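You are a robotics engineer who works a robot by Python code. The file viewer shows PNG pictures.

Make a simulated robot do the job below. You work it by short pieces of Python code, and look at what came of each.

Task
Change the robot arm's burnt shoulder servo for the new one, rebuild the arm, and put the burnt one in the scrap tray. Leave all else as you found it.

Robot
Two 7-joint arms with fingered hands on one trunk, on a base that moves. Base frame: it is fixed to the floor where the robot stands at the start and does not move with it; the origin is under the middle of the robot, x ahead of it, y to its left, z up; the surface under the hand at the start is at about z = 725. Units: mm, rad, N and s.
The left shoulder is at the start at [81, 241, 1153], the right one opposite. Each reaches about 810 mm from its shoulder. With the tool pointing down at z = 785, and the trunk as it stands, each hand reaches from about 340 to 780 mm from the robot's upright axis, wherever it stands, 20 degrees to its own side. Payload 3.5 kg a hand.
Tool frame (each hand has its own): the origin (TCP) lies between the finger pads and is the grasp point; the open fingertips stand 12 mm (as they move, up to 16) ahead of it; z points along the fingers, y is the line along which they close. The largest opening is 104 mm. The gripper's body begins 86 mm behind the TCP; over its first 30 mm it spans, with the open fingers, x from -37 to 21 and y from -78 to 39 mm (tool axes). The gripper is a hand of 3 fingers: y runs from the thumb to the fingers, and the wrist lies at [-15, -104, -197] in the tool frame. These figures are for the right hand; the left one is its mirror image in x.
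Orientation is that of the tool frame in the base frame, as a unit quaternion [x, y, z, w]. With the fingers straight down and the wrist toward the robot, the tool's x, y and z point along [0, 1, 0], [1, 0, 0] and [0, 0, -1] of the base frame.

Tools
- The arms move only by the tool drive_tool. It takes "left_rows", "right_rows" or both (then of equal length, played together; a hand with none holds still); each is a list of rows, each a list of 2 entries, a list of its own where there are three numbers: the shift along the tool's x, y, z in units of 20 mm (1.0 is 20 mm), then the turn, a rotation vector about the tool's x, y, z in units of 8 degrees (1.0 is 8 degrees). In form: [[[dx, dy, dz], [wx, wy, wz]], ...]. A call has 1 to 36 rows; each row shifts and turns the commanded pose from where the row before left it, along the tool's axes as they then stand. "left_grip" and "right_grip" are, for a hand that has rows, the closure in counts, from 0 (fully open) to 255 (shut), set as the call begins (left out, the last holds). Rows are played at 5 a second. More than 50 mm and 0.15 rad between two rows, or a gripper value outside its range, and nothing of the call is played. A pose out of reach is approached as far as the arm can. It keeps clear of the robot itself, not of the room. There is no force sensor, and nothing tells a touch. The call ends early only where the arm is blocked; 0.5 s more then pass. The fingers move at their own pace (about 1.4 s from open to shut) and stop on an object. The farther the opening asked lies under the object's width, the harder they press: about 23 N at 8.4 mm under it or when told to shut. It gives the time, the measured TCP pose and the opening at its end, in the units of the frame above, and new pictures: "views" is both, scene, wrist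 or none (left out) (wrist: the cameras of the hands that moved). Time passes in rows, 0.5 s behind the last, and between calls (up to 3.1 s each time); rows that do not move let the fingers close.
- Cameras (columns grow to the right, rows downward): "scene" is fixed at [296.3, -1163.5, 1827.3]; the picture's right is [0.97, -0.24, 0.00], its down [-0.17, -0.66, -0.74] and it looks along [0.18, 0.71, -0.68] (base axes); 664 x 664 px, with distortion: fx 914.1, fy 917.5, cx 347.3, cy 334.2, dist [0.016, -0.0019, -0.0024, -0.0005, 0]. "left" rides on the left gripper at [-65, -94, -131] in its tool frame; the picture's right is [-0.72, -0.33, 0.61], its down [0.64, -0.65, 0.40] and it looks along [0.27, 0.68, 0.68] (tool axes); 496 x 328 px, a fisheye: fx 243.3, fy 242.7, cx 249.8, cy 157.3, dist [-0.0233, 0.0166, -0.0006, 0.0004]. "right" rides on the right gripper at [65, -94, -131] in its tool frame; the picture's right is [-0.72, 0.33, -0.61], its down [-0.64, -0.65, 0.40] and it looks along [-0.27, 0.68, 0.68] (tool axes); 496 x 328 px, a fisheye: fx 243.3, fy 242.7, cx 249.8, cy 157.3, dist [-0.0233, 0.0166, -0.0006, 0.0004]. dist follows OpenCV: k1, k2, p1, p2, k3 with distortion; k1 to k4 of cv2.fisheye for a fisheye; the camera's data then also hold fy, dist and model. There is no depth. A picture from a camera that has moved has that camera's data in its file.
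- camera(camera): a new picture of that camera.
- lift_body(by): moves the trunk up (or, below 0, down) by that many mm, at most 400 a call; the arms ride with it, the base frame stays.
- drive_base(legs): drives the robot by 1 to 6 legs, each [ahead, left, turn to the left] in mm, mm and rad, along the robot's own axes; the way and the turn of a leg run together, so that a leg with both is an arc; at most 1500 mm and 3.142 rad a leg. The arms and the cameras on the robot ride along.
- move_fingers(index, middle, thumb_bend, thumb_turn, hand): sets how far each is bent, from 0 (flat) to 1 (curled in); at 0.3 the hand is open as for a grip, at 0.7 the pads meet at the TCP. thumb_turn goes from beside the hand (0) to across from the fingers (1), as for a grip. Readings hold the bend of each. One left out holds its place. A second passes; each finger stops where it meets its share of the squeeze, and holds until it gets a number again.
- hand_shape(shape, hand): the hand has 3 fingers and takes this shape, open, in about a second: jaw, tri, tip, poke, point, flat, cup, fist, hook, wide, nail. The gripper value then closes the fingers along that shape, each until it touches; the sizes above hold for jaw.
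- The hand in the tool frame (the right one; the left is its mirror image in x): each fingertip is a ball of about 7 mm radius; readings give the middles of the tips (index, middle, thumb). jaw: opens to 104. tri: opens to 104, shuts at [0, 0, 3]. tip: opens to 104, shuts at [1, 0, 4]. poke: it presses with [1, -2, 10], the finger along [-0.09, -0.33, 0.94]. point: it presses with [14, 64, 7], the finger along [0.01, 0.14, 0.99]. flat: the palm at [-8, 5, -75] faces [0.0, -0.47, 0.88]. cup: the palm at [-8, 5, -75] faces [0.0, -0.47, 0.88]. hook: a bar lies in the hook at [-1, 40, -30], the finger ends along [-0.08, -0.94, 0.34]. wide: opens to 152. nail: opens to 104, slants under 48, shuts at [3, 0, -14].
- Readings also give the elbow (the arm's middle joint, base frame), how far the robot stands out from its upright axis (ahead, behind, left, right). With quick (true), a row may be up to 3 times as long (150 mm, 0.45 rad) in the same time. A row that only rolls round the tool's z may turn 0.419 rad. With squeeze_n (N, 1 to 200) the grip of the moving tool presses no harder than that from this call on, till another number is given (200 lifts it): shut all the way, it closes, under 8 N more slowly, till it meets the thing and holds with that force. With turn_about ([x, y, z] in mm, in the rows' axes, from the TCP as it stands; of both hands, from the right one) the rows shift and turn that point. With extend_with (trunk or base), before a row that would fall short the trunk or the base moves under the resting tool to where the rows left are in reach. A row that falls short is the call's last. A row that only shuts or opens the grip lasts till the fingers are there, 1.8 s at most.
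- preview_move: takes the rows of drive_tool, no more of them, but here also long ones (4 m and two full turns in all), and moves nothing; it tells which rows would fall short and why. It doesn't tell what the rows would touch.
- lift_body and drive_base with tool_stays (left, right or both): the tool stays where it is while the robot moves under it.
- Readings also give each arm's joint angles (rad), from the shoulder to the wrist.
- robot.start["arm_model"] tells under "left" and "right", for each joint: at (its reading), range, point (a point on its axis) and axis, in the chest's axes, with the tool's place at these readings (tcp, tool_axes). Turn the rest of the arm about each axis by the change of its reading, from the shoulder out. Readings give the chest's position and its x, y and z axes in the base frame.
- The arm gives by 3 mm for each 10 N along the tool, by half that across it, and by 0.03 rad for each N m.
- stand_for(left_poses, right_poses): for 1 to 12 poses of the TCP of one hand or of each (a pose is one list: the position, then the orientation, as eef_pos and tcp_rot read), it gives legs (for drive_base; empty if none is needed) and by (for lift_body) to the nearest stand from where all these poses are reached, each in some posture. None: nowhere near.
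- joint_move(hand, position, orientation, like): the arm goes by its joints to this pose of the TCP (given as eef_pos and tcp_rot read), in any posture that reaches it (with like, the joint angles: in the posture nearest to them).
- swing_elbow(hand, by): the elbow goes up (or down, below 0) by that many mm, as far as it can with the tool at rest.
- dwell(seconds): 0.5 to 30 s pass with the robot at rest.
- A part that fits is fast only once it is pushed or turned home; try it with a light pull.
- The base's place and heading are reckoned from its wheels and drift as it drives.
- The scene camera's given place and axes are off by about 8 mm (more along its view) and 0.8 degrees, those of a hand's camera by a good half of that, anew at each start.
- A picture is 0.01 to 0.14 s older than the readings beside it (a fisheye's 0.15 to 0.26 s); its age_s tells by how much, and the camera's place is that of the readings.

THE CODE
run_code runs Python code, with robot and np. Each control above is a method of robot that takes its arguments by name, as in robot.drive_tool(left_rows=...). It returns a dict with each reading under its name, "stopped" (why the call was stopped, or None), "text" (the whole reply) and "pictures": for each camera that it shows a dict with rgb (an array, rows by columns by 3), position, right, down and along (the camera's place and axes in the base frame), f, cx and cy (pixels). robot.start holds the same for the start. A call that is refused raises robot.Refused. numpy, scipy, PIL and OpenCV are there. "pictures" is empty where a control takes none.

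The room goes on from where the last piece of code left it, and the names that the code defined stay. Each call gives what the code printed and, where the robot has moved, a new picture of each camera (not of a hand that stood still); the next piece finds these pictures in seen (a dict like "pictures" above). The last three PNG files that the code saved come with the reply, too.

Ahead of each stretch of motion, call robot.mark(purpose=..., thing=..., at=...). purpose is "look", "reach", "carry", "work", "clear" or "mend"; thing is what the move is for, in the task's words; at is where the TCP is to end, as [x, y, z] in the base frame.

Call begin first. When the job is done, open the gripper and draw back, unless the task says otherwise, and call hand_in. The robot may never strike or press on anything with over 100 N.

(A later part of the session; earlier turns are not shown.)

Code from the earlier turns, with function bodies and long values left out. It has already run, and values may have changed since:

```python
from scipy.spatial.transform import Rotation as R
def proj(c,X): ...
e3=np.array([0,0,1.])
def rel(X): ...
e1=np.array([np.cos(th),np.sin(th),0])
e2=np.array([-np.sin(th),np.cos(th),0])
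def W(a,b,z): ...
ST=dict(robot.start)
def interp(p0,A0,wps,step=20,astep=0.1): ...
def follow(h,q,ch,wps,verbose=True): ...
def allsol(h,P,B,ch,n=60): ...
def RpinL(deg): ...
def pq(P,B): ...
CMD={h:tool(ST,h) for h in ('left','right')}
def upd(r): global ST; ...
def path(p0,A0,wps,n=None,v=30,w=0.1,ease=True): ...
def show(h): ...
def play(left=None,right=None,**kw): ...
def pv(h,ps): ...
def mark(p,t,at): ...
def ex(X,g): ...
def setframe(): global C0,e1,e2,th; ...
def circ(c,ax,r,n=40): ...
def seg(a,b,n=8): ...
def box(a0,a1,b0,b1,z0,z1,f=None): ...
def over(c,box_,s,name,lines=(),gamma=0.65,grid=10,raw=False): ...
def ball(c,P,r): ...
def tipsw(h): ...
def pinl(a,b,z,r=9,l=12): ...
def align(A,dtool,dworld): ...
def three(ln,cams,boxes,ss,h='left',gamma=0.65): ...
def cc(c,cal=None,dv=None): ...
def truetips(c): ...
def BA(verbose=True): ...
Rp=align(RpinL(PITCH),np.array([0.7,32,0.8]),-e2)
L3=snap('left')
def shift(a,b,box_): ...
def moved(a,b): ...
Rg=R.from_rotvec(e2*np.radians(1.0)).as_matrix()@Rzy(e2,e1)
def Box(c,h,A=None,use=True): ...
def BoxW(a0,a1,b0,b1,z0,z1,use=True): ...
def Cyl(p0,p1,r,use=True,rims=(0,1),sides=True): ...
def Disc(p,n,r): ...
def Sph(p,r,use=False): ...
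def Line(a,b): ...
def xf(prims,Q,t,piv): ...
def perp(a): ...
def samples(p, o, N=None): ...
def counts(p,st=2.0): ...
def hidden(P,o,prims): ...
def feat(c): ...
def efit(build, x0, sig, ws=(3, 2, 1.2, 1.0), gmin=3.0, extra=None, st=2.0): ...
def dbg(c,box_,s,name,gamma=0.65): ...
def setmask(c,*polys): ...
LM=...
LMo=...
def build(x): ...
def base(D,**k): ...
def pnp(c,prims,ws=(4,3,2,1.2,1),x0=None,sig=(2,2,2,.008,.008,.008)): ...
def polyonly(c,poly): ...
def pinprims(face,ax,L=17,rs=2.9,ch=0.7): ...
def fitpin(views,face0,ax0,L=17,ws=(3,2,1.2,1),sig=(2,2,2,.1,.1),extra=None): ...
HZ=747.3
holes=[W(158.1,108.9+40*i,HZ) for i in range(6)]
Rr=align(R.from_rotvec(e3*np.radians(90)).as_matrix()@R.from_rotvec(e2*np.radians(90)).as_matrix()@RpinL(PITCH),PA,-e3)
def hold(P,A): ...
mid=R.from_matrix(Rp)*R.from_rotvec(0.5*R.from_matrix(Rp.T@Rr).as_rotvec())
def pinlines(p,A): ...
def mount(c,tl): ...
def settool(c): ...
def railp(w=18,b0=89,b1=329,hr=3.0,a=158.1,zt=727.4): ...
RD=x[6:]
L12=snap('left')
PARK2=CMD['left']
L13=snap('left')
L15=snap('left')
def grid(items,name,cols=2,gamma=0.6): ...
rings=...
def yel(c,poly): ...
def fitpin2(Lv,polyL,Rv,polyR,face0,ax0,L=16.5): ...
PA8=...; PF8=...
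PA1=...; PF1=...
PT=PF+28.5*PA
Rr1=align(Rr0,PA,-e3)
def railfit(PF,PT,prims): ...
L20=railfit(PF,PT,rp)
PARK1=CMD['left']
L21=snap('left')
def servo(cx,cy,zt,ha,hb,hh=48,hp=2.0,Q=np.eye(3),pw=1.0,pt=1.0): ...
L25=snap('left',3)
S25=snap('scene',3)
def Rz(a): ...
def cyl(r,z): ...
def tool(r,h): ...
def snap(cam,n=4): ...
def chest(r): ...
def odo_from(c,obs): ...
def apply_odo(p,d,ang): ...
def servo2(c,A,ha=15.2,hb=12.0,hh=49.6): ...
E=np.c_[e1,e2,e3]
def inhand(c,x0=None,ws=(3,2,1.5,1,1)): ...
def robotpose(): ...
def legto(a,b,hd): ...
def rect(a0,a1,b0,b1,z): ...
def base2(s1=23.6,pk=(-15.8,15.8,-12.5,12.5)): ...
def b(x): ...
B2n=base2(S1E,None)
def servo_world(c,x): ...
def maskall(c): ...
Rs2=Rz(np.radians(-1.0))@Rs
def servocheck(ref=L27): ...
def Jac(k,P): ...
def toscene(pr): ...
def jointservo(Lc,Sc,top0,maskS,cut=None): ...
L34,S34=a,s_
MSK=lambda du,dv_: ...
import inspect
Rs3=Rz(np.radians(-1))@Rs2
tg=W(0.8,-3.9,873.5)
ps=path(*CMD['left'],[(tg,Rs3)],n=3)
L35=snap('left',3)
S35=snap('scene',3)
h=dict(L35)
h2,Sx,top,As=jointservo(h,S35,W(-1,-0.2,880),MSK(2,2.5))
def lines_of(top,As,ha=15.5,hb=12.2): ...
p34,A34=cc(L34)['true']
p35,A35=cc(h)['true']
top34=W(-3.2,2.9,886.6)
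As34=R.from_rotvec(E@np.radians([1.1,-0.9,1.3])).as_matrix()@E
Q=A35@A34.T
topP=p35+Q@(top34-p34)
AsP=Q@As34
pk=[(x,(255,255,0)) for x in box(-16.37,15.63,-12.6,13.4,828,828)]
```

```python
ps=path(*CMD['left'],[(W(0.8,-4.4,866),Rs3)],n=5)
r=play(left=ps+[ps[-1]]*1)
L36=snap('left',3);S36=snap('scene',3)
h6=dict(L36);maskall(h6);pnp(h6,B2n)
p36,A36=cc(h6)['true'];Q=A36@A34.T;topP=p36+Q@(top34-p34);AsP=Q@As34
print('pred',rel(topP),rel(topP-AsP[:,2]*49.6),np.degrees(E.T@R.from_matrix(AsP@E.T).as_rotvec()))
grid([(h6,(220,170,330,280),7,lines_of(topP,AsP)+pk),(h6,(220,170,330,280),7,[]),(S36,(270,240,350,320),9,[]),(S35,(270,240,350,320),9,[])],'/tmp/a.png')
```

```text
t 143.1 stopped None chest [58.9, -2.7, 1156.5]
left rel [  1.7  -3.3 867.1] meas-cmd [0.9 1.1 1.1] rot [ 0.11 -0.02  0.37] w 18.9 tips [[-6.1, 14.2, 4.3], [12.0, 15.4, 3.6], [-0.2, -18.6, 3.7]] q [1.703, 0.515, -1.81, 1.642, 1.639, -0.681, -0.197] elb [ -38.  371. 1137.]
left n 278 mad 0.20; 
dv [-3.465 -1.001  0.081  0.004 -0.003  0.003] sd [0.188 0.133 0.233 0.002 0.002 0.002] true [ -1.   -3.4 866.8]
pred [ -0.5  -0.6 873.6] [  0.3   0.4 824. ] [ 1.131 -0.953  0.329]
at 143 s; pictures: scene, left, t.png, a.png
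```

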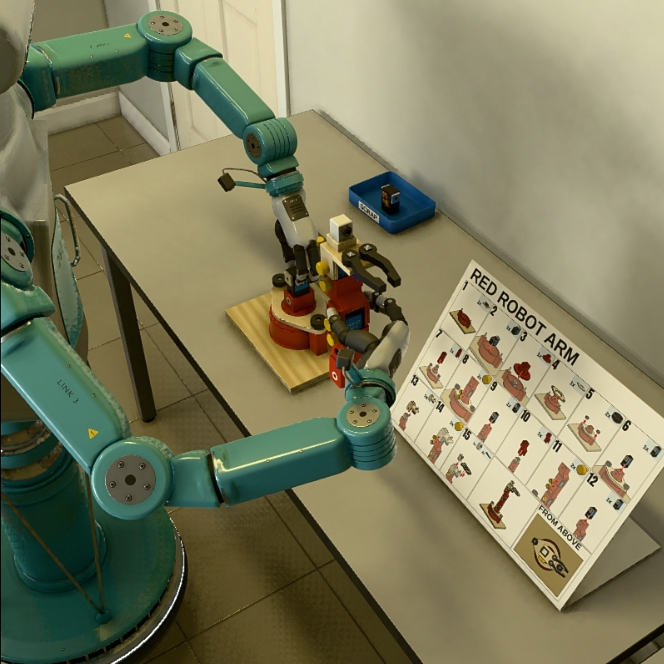

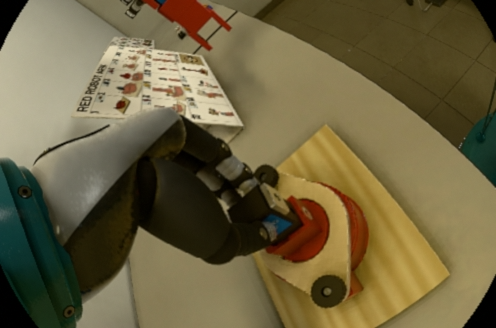

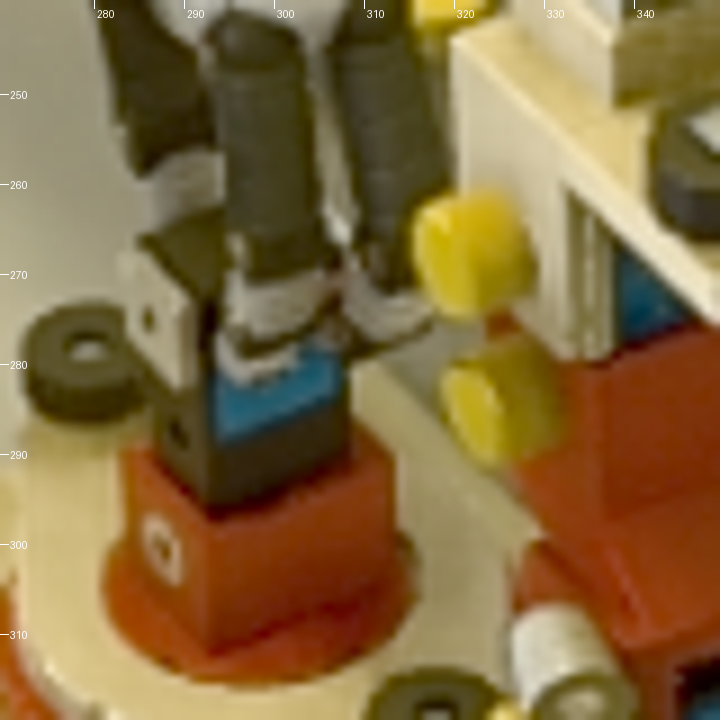

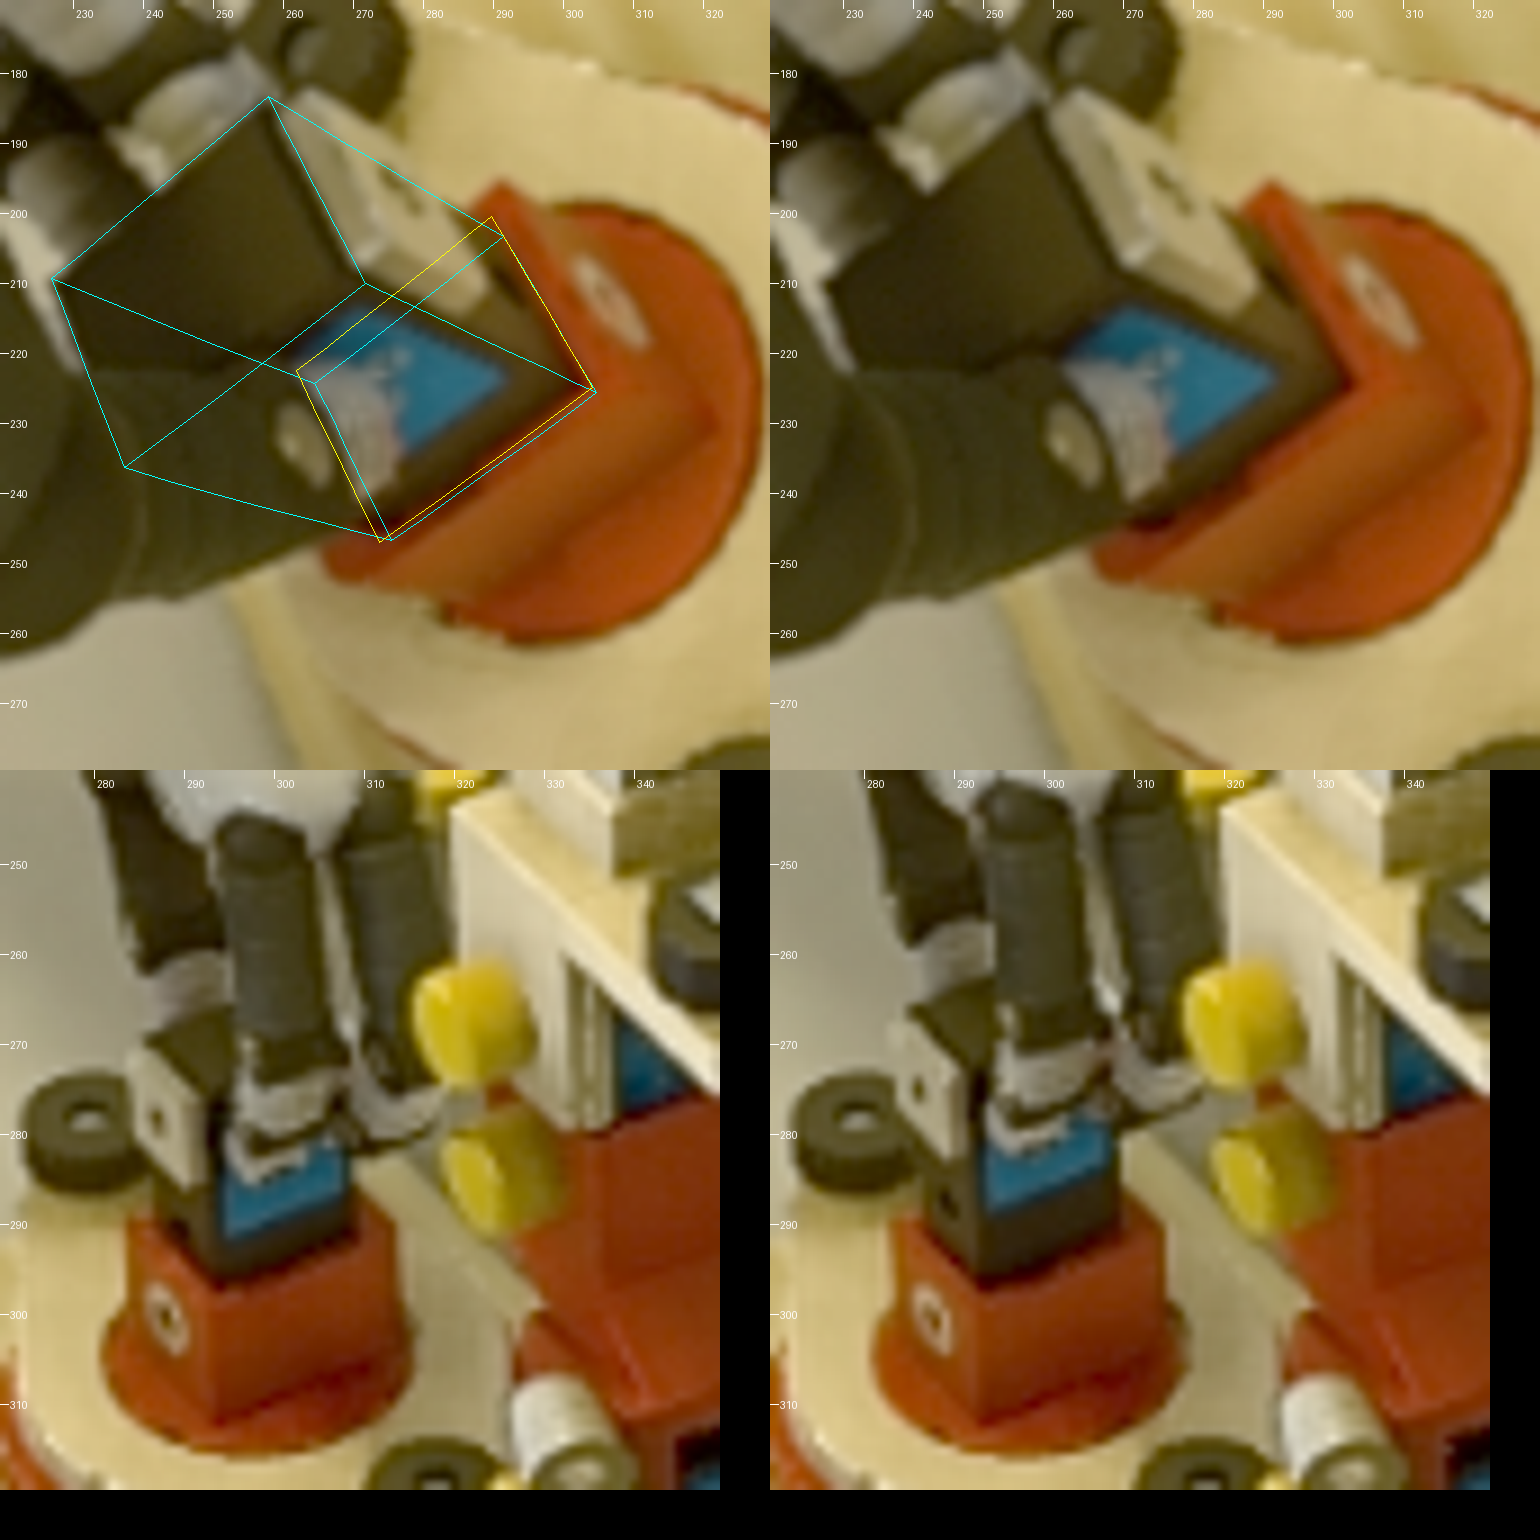

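```python
ps=path(*CMD['left'],[(W(0.4,-3.8,845),Rs3)],n=8)
r=play(left=ps+[ps[-1]]*1)
L37=snap('left',3);S37=snap('scene',3)
h7=dict(L37);maskall(h7);pnp(h7,B2n)
p37,A37=cc(h7)['true'];Q=A37@A34.T;topP=p37+Q@(top34-p34);AsP=Q@As34
print('pred',rel(topP),rel(topP-AsP[:,2]*49.6),np.degrees(E.T@R.from_matrix(AsP@E.T).as_rotvec()))
grid([(h7,(210,160,330,280),6,lines_of(topP,AsP)+pk),(L25,(210,160,330,280),6,[]),(S37,(270,240,350,320),9,[]),(S25,(270,240,350,320),9,[])],'/tmp/a.png')
```

```text
t 145.3 stopped None chest [58.9, -2.7, 1156.3]
left rel [  1.8  -2.6 846.2] meas-cmd [1.4 1.2 1.2] rot [-0.    0.    0.37] w 18.9 tips [[-6.1, 14.2, 4.3], [12.0, 15.4, 3.6], [-0.2, -18.6, 3.7]] q [1.677, 0.504, -1.841, 1.627, 1.621, -0.637, -0.204] elb [ -42.  370. 1128.]
left n 241 mad 0.20; 
dv [-2.604  0.147  0.401  0.002 -0.003  0.004] sd [0.168 0.115 0.233 0.002 0.002 0.001] true [ -1.4  -2.9 846.6]
pred [ -0.9  -0.2 853.4] [ -0.2   0.8 803.8] [ 1.051 -0.889  0.319]
at 145 s; pictures: scene, left, t.png, a.png
```

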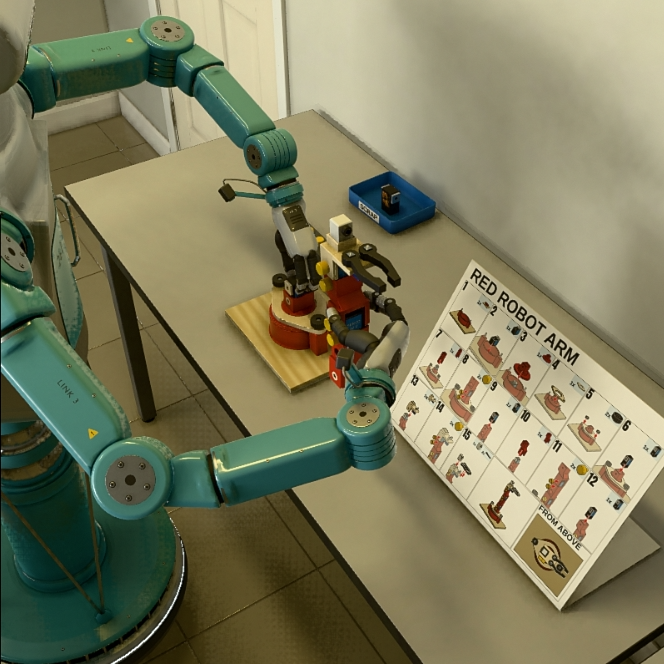

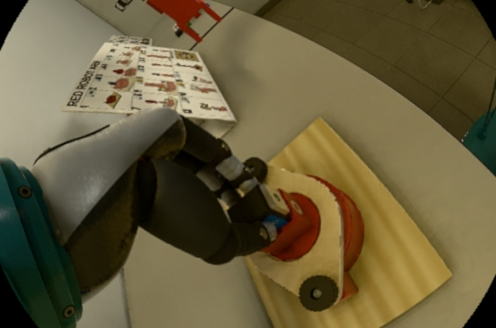

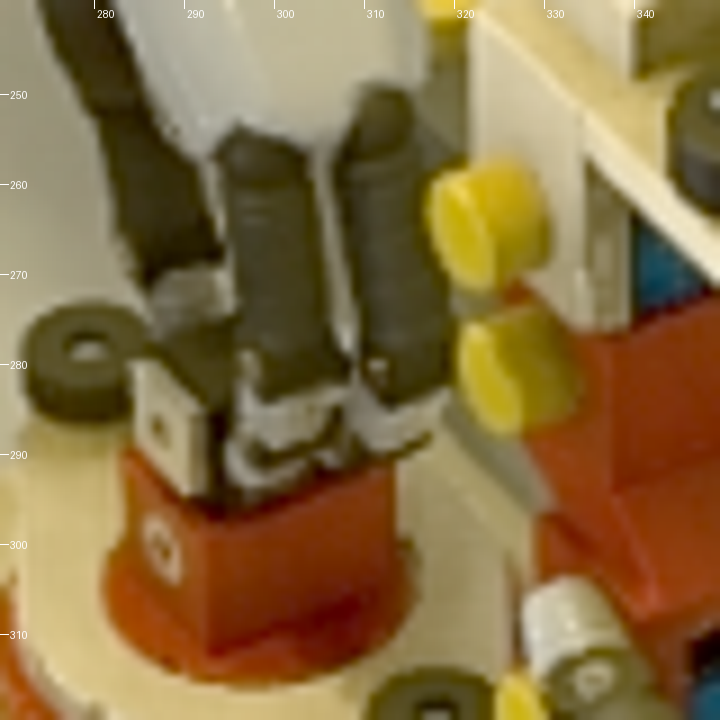

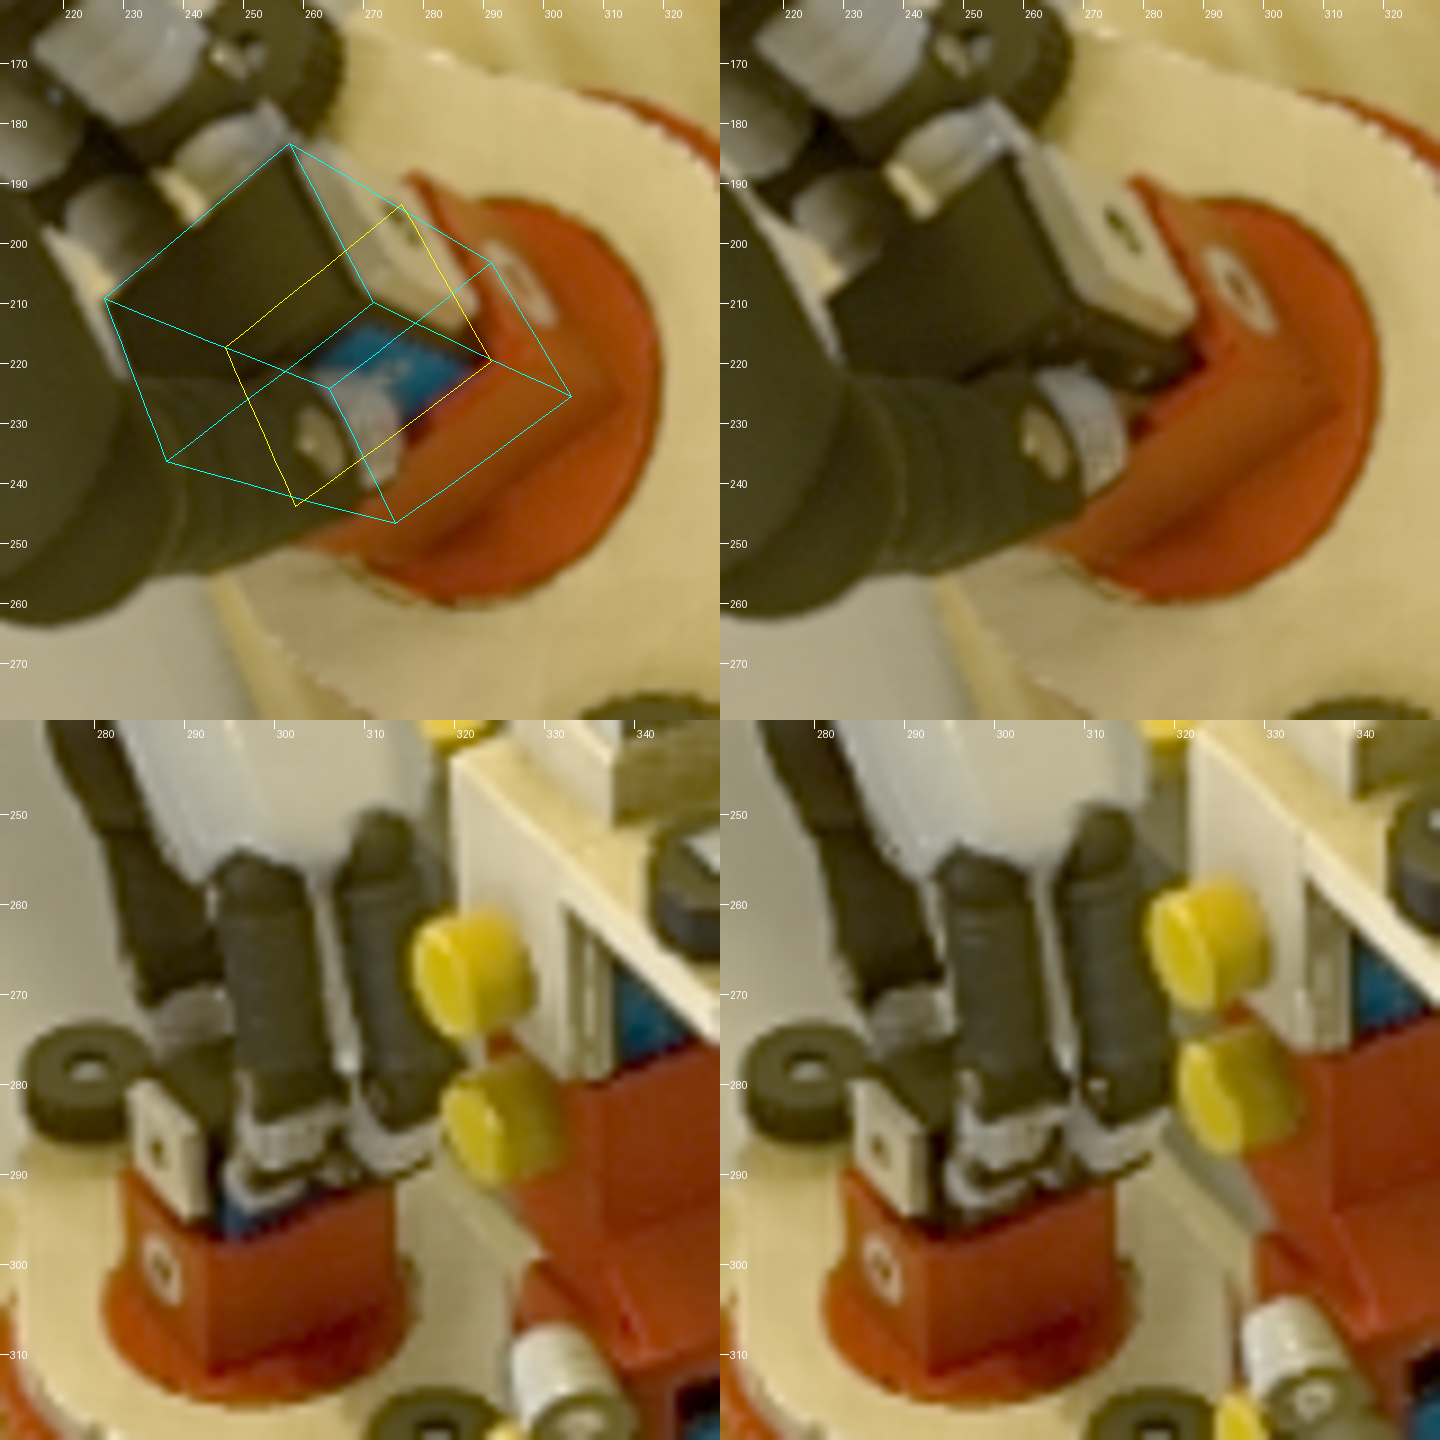

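```python
np.set_printoptions(precision=3,suppress=True)
for n,A in (('Rs3',Rs3),('Rr1',Rr1),('Rr',Rr),('Rp',Rp),('mid',mid.as_matrix()),('Rg',Rg)):
    print(n);print(E.T@A)
print(rel(PARK1[0]),rel(PARK2[0]),PF1,PA1,PF8,PA8,PT)
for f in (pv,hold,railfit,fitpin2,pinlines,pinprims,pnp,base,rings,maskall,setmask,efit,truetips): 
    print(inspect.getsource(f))
```

```text
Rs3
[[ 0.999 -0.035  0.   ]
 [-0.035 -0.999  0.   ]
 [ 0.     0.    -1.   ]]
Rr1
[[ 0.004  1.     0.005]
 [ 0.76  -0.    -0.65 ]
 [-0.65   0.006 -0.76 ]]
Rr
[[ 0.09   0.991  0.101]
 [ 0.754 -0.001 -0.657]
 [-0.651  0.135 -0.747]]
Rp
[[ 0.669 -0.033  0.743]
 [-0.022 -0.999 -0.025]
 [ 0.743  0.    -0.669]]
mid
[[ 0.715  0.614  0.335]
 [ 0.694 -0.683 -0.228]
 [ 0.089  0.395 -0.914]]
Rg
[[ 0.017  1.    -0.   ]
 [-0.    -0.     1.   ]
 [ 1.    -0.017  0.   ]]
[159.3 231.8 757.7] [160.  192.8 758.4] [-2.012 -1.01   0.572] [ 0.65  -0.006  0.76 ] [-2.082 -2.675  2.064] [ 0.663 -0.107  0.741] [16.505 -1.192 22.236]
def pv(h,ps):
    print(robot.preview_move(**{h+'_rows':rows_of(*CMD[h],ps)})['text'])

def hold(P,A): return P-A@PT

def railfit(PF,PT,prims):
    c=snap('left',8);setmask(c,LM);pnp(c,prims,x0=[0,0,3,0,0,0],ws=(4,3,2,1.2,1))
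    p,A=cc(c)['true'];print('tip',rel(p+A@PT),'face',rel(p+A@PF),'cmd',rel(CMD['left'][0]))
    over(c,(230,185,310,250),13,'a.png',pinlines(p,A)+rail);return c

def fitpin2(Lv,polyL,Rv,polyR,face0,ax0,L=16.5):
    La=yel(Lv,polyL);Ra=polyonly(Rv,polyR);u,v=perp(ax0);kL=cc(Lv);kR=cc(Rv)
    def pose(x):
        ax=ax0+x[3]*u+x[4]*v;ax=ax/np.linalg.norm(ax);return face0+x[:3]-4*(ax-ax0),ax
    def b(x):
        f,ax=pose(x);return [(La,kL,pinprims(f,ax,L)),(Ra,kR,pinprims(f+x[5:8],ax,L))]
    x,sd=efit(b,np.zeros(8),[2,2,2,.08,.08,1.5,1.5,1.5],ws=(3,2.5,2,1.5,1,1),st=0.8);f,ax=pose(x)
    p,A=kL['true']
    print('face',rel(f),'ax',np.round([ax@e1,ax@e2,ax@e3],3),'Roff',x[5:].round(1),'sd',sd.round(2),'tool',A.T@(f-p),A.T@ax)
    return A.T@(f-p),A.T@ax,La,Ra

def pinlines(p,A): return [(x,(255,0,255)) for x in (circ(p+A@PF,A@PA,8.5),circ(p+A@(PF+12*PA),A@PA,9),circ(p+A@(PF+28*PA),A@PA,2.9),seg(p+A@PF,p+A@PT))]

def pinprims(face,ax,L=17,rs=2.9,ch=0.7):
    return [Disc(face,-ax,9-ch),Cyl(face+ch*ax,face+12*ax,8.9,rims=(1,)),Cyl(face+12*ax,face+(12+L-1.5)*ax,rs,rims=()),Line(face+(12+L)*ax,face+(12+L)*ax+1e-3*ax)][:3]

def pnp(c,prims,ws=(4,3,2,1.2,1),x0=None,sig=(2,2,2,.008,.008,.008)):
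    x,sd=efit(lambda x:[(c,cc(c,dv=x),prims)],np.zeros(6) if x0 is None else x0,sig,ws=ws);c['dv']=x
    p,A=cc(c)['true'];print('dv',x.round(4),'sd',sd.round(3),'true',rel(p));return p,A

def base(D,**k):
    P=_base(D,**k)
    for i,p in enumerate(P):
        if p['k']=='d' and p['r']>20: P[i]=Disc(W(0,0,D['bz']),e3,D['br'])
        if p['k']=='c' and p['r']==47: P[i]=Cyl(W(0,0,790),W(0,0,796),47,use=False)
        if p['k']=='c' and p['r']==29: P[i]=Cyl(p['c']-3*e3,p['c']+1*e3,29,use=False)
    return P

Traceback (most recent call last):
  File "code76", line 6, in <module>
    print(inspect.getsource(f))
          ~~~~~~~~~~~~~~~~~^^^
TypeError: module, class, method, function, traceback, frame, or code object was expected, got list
at 145 s; pictures: none, as the robot has not moved
```

```python
p0,A0=CMD['left']
pre=PARK1[0]+45*e3+25*e2
wps=[(W(0.4,-3.8,880),Rs3),(W(12,45,897),Rs3),(W(85,190,870),mid.as_matrix()),(pre,Rr1)]
ps=[(p0,A0)]*3+path(p0,A0,wps,n=28)
pv('left',ps)
for p,A in ps[::3]: print(rel(p),(E.T@A)[:,2])
grid([(L12,(200,150,340,270),5,[]),(L21,(200,150,340,270),5,[]),(L13,(200,150,340,270),5,[]),(L20,(200,150,340,270),5,[])],'/tmp/a.png')
for c in (L12,L13,L20,L21): print(rel(c['tool'][0]),rel(cc(c)['true'][0]),c['tips'].tolist())
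```

```text
every row is in reach
left fingertips at the last pose, as now bent (base frame): [[589.0, 321.0, 804.0], [584.0, 335.0, 793.0], [555.0, 315.0, 801.0]]
[  0.4  -3.8 845. ] [ 0.  0. -1.]
[  0.4  -3.8 853.8] [ 0.  0. -1.]
[  4.1  13.4 891.1] [-0. -0. -1.]
[ 27.5  85.6 895. ] [ 0.03  -0.034 -0.999]
[ 53.2 138.4 886.4] [ 0.162 -0.145 -0.976]
[ 77.5 178.9 874.3] [ 0.308 -0.216 -0.926]
[ 97.9 207.6 861.6] [ 0.342 -0.253 -0.905]
[118.7 231.6 845.4] [ 0.278 -0.335 -0.9  ]
[139.2 248.8 826.1] [ 0.154 -0.47  -0.869]
[153.6 255.7 809.9] [ 0.048 -0.594 -0.803]
[159.3 256.8 802.7] [ 0.005 -0.65  -0.76 ]
[158.7 192.3 760.8] [160.2 192.3 761.3] [[-1.5, 10.8, 4.5], [7.9, -1.8, -57.7], [-1.0, -16.9, 3.2]]
[158.2 192.  759.7] [159.7 191.9 760.3] [[0.1, 24.8, 4.7], [8.9, -3.5, -48.6], [0.4, -25.1, 2.3]]
[159.  231.3 766.4] [159.1 229.9 769.9] [[-0.1, 13.1, 4.1], [8.8, -0.9, -58.5], [-0.3, -14.3, 2.8]]
[158.5 231.2 758.2] [158.5 231.2 758.2] [[-0.5, 24.4, 4.2], [8.2, -4.4, -48.3], [0.1, -25.0, 2.8]]
at 145 s; pictures: scene, t.png, a.png
```

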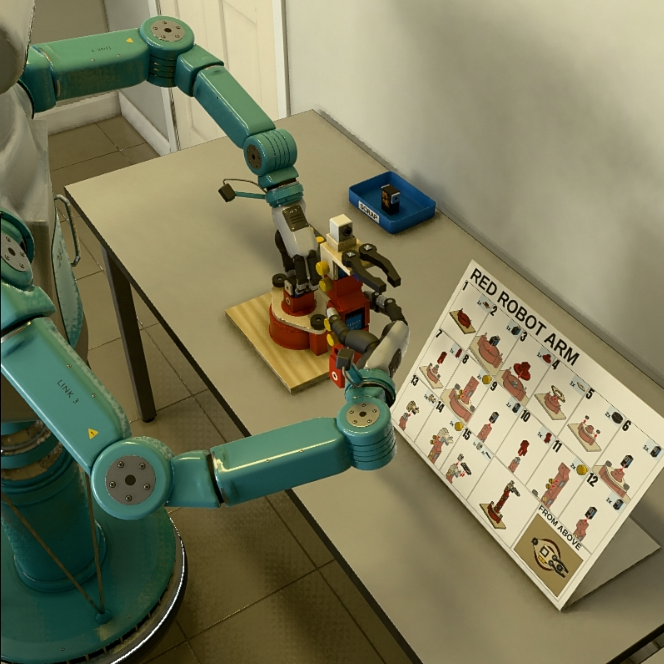

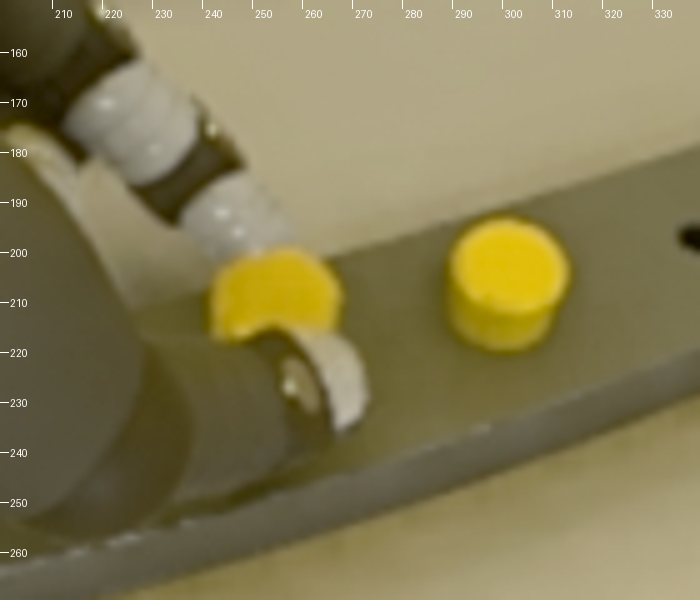

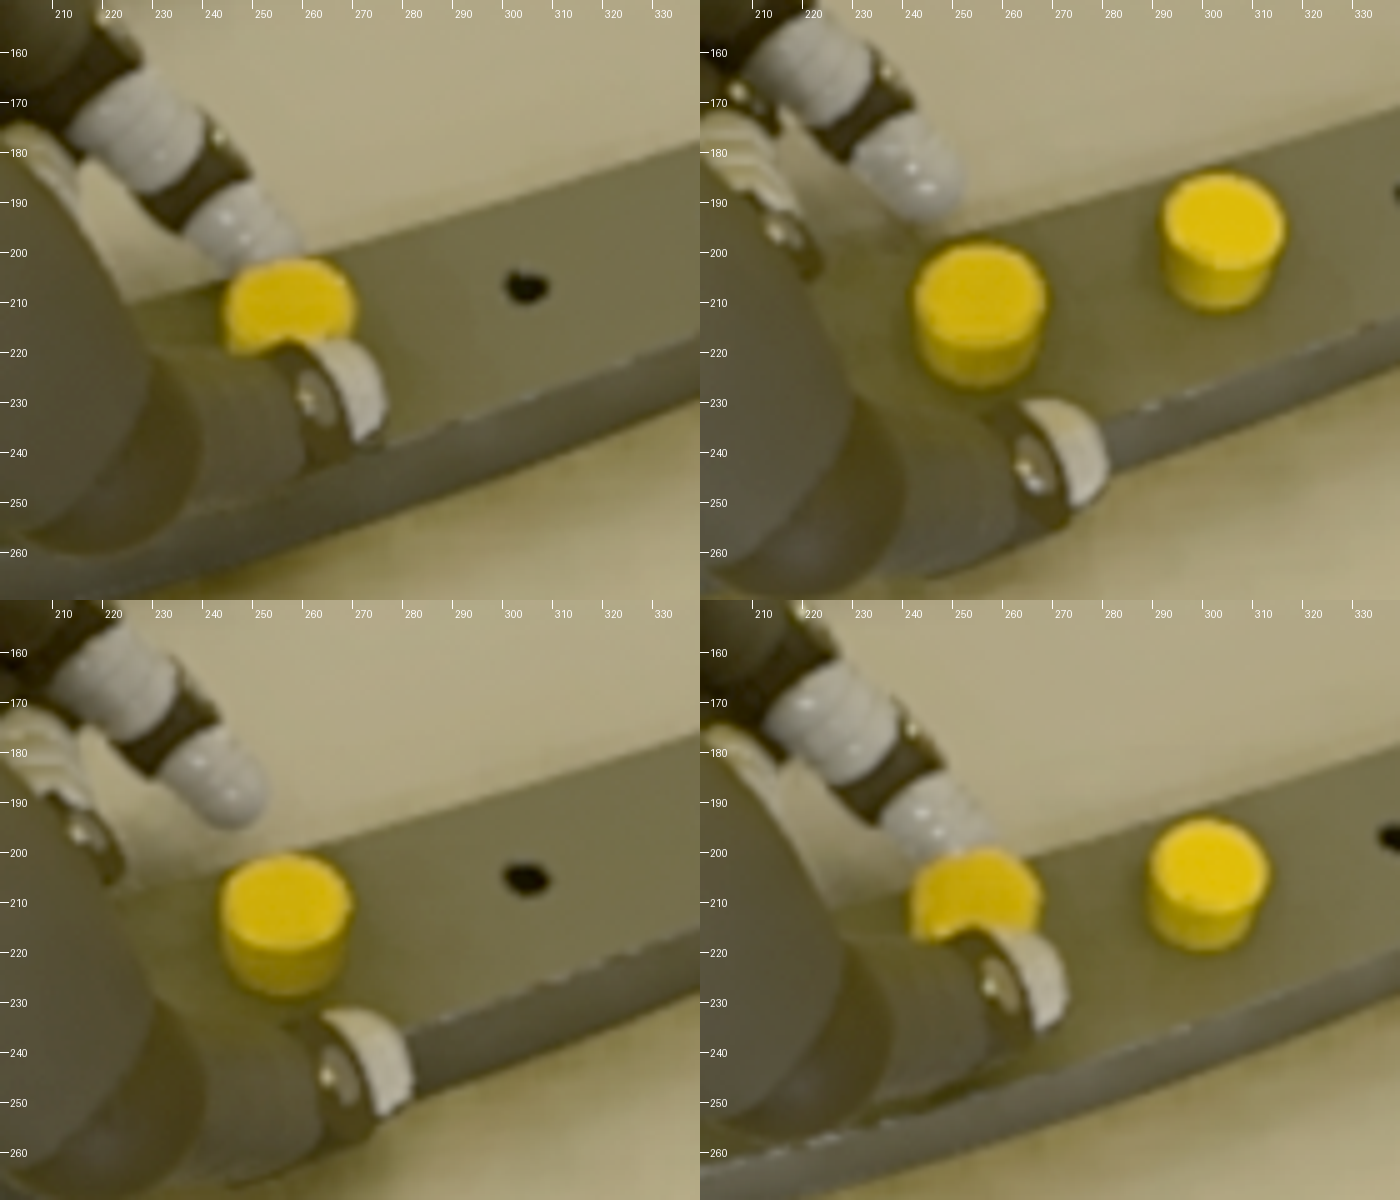

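```python
mark('clear','new servo',W(0.4,-3.8,885))
p0,A0=CMD['left']
ps=[(p0,A0)]*3+path(p0,A0,wps,n=28)
r=play(left=ps,left_grip=130)
mark('reach','lower shoulder pin',PARK1[0])
r=upd(robot.hand_shape(shape='tip',hand='left'));show('left')
L38=snap('left',3);S38=snap('scene',3)
grid([(L38,(200,130,360,290),4,[]),(S38,(260,240,340,320),8,[])],'/tmp/a.png')
```

```text
t 153.2 stopped None chest [59.2, -3.7, 1156.3]
left rel [158.6 257.8 803.4] meas-cmd [-0.7  1.   0.7] rot [ 0.25  0.21 -0.03] w 49.7 tips [[-6.0, 32.0, 3.5], [12.4, 31.3, 3.1], [0.9, -33.7, 2.7]] q [1.258, 1.183, -1.646, 1.597, 0.815, -0.162, 1.543] elb [-139.  556. 1084.]
left rel [158.8 258.2 803.5] meas-cmd [-0.5  1.4  0.8] rot [0.22 0.06 0.03] w 96.4 tips [[-1.5, 56.9, 2.9], [8.4, -3.3, -43.8], [-0.2, -58.8, 2.1]] q [1.258, 1.185, -1.644, 1.599, 0.815, -0.162, 1.543] elb [-139.  554. 1084.]
at 158 s; pictures: scene, left, t.png, a.png
```

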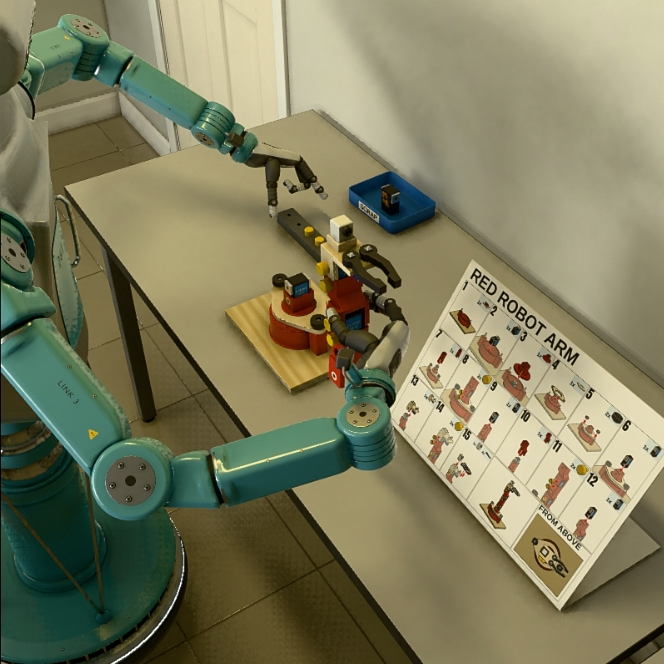

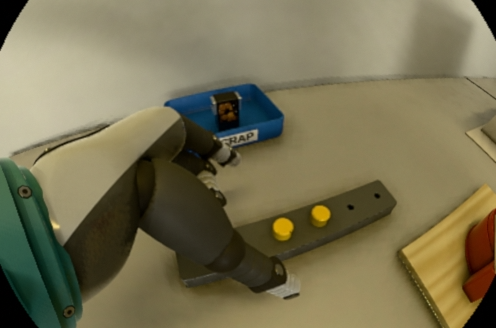

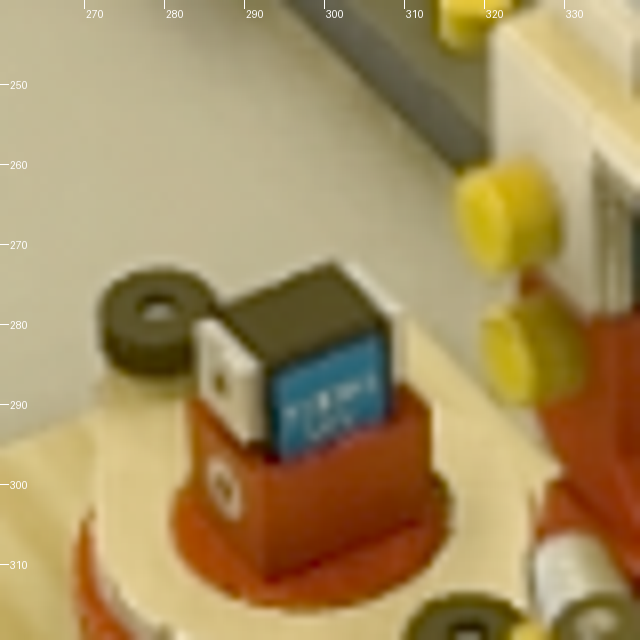

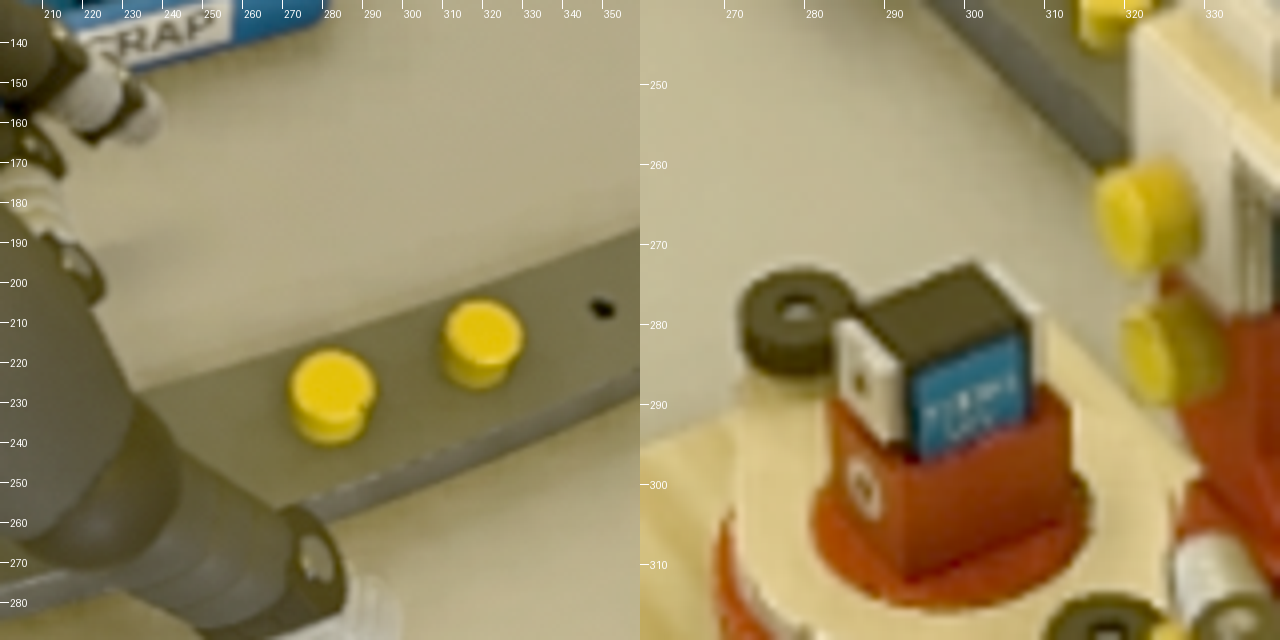

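```python
print(HZ)
def railpins(idx):
    P=railp(*RD)
    P=[P[0]]+[p for i,p in enumerate(P[1:]) if i not in idx]
    for i in idx: P+=[Cyl(holes[i],holes[i]+11.3*e3,8.9,rims=(0,)),Disc(holes[i]+12*e3,e3,8.5)]
    return P
c=dict(L38);setmask(c,[(0,100),(180,100),(245,145),(240,175),(228,215),(260,250),(300,270),(305,305),(250,300),(200,265),(120,260),(60,328),(0,328)])
pnp(c,railpins([2,3]),ws=(5,4,3,2,1.2,1),sig=(3,3,3,.008,.008,.008));L38=c
print('cmd',rel(CMD['left'][0]),np.degrees(E.T@R.from_matrix(cc(c)['true'][1]@CMD['left'][1].T).as_rotvec()))
dbg(c,(170,160,410,300),5,'/tmp/a.png')
c=dict(L21);setmask(c,LMo);pnp(c,railpins([2,3]),ws=(5,4,3,2,1.2,1),sig=(3,3,3,.008,.008,.008))
p,A=cc(c)['true'];print('face in tool',A.T@(holes[3]+12*e3-p),A.T@-e3)
c=dict(L13);setmask(c,LMo);pnp(c,railpins([2]),ws=(5,4,3,2,1.2,1),sig=(3,3,3,.008,.008,.008))
p,A=cc(c)['true'];print('face in tool',A.T@(holes[2]+12*e3-p),A.T@-e3)
for c in (L3,L15):
    p,A=cc(c)['true'];print(rel(p),c['tips'].tolist())
```

```text
747.3
left n 187 mad 0.20; 
dv [-3.108  0.646  0.39   0.005 -0.007  0.009] sd [0.408 0.229 0.448 0.003 0.006 0.002] true [155.6 258.7 803.6]
cmd [159.3 256.8 802.7] [ 0.386 -0.48   0.475]
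left n 163 mad 0.24; 
dv [ 0.115 -0.051  0.923  0.005 -0.003  0.005] sd [0.197 0.14  0.25  0.003 0.006 0.002] true [158.6 231.2 759.2]
face in tool [-1.819 -0.547  1.341] [ 0.644 -0.01   0.765]
left n 122 mad 0.17; 
dv [ 2.015  0.374 -0.442  0.004  0.     0.003] sd [0.272 0.157 0.326 0.003 0.005 0.002] true [160.2 191.7 759.3]
face in tool [-2.323 -2.084  1.567] [ 0.647 -0.14   0.749]
[-33.5  -3.  844.8] [[-0.6, 12.3, 4.0], [8.6, -2.4, -50.2], [-0.8, -17.3, 1.7]]
[-31.1   0.8 817.4] [[-0.4, 14.0, 4.7], [9.3, -3.9, -51.1], [0.1, -14.9, 2.9]]
at 158 s; pictures: a.png
```

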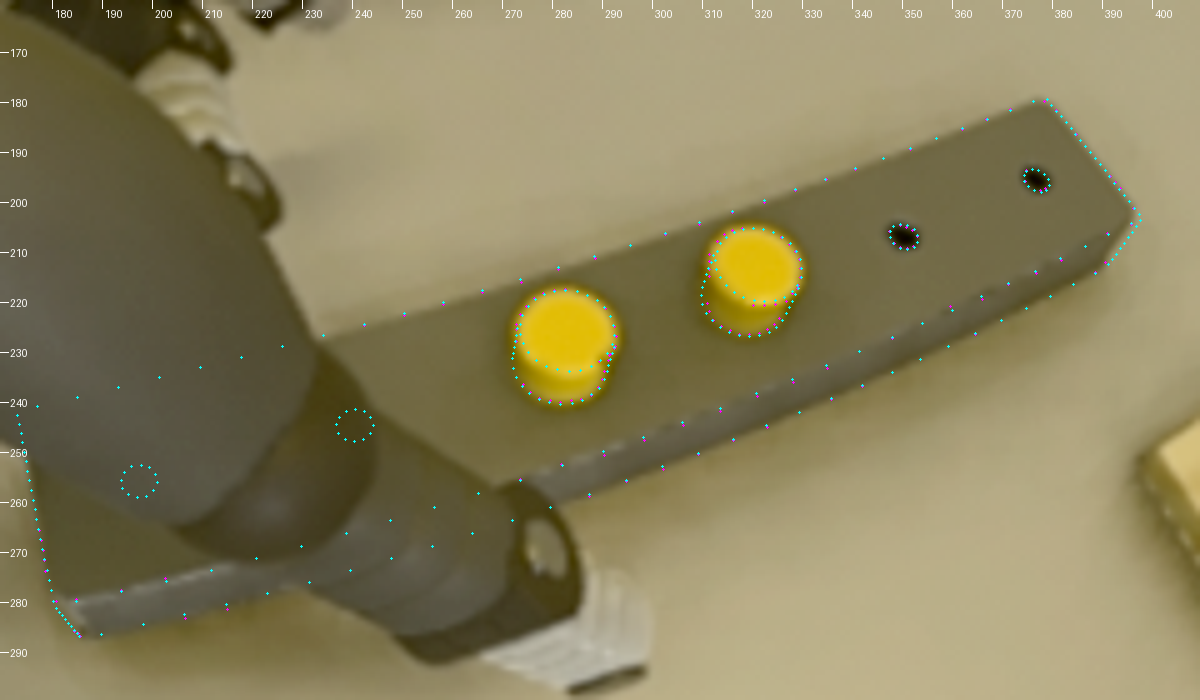

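```python
PFg=np.array([-2.0,-0.5,1.0])
offL=E@np.array([-3.5,1.7,0.9])
Rq=R.from_rotvec(E@np.radians([-0.3,0.3,-0.4])).as_matrix()@Rr1
G1=holes[3]+12*e3-Rr1@PFg-offL
print(rel(G1))
ps=path(*CMD['left'],[(G1+14*e3+3*e2,Rq),(G1,Rq)],n=9)
r=play(left=ps+[ps[-1]]*1,left_grip=180,squeeze_n=12)
L39=snap('left',3);c=L39;setmask(c,LMo);pnp(c,railpins([2,3]),ws=(4,3,2,1.2,1),sig=(3,3,3,.008,.008,.008))
p,A=cc(c)['true'];print('face in tool',A.T@(holes[3]+12*e3-p),A.T@-e3)
dbg(c,(200,150,340,270),7,'/tmp/a.png')
```

```text
[162.1 229.4 757.9]
t 162.4 stopped None chest [59.2, -3.7, 1156.3]
left rel [162.7 231.5 759.7] meas-cmd [0.6 2.2 1.8] rot [ 0.04 -0.01  0.37] w 29.9 tips [[0.2, 22.0, 3.4], [10.2, -3.6, -46.5], [-0.2, -23.0, 2.8]] q [1.068, 1.047, -1.484, 1.468, 0.675, -0.154, 1.609] elb [-133.  528. 1043.]
left n 166 mad 0.20; 
dv [-2.46   0.401  1.854  0.005 -0.008  0.006] sd [0.208 0.118 0.25  0.003 0.006 0.002] true [159.4 231.6 759.2]
face in tool [-2.141 -1.336  1.71 ] [ 0.651 -0.009  0.759]
at 162 s; pictures: scene, left, a.png
```

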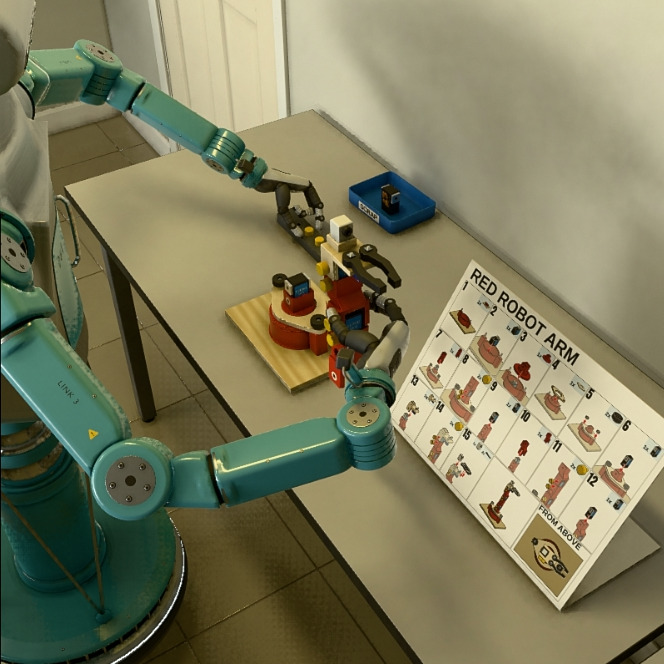

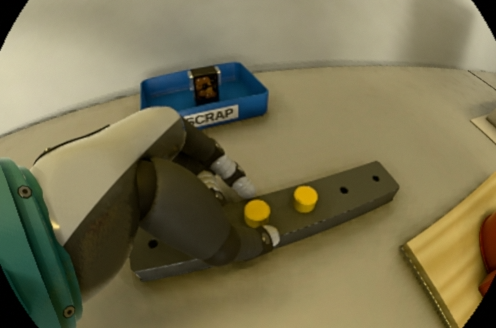

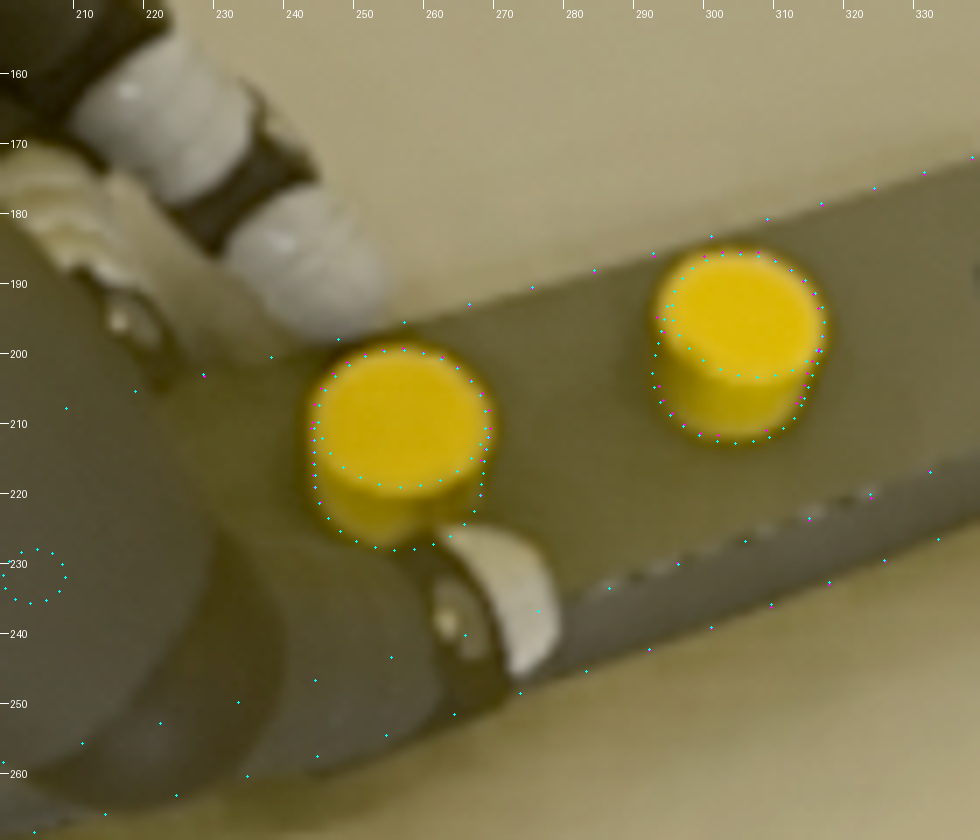

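```python
G1b=G1-0.7*e1-0.8*e3-0.3*e2
r=play(left=[(G1b,Rq)]*4,left_grip=255,squeeze_n=13)
L40=snap('left',3);c=L40;setmask(c,LM);pnp(c,railpins([2,3]),ws=(4,3,2,1.2,1),sig=(3,3,3,.008,.008,.008))
p,A=cc(c)['true'];PF=A.T@(holes[3]+12*e3-p);PA=A.T@-e3;print('face in tool',PF,PA)
mark('carry','lower shoulder pin',W(-75,15,822))
ps=path(*CMD['left'],[(G1b+26*e3,Rq)],n=5)
r=play(left=ps+[ps[-1]])
L41=snap('left',3);S41=snap('scene',3)
print(shift(L40,L41,(240,196,272,222)))
grid([(L40,(210,170,310,260),7,[]),(L41,(210,170,310,260),7,[]),(S41,(280,190,350,260),9,[])],'/tmp/a.png')
```

```text
t 163.7 stopped None chest [59.3, -3.7, 1156.3]
left rel [162.2 229.5 757.3] meas-cmd [0.8 0.4 0.2] rot [0.2  0.02 0.53] w 24.9 tips [[0.3, 19.4, 4.3], [8.9, -4.7, -52.6], [-0.2, -19.2, 2.6]] q [1.061, 1.044, -1.477, 1.466, 0.67, -0.155, 1.611] elb [-130.  532. 1043.]
left n 148 mad 0.18; 
dv [-3.13   0.541  1.911  0.003 -0.003  0.009] sd [0.213 0.142 0.275 0.003 0.006 0.002] true [159.3 230.7 757.7]
face in tool [-2.384 -1.202 -0.096] [ 0.65  -0.003  0.76 ]
t 165.1 stopped None chest [59.4, -3.7, 1156.2]
left rel [162.  229.8 782.8] meas-cmd [ 0.6  0.7 -0.3] rot [0.2  0.02 0.53] w 24.4 tips [[0.3, 19.4, 4.3], [8.6, -2.7, -59.6], [0.5, -19.2, 3.3]] q [1.131, 1.091, -1.51, 1.541, 0.724, -0.199, 1.59] elb [-131.  539. 1061.]
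(array([1.8 , 0.46], dtype=float32), 0.948)
at 165 s; pictures: scene, left, t.png, a.png
```

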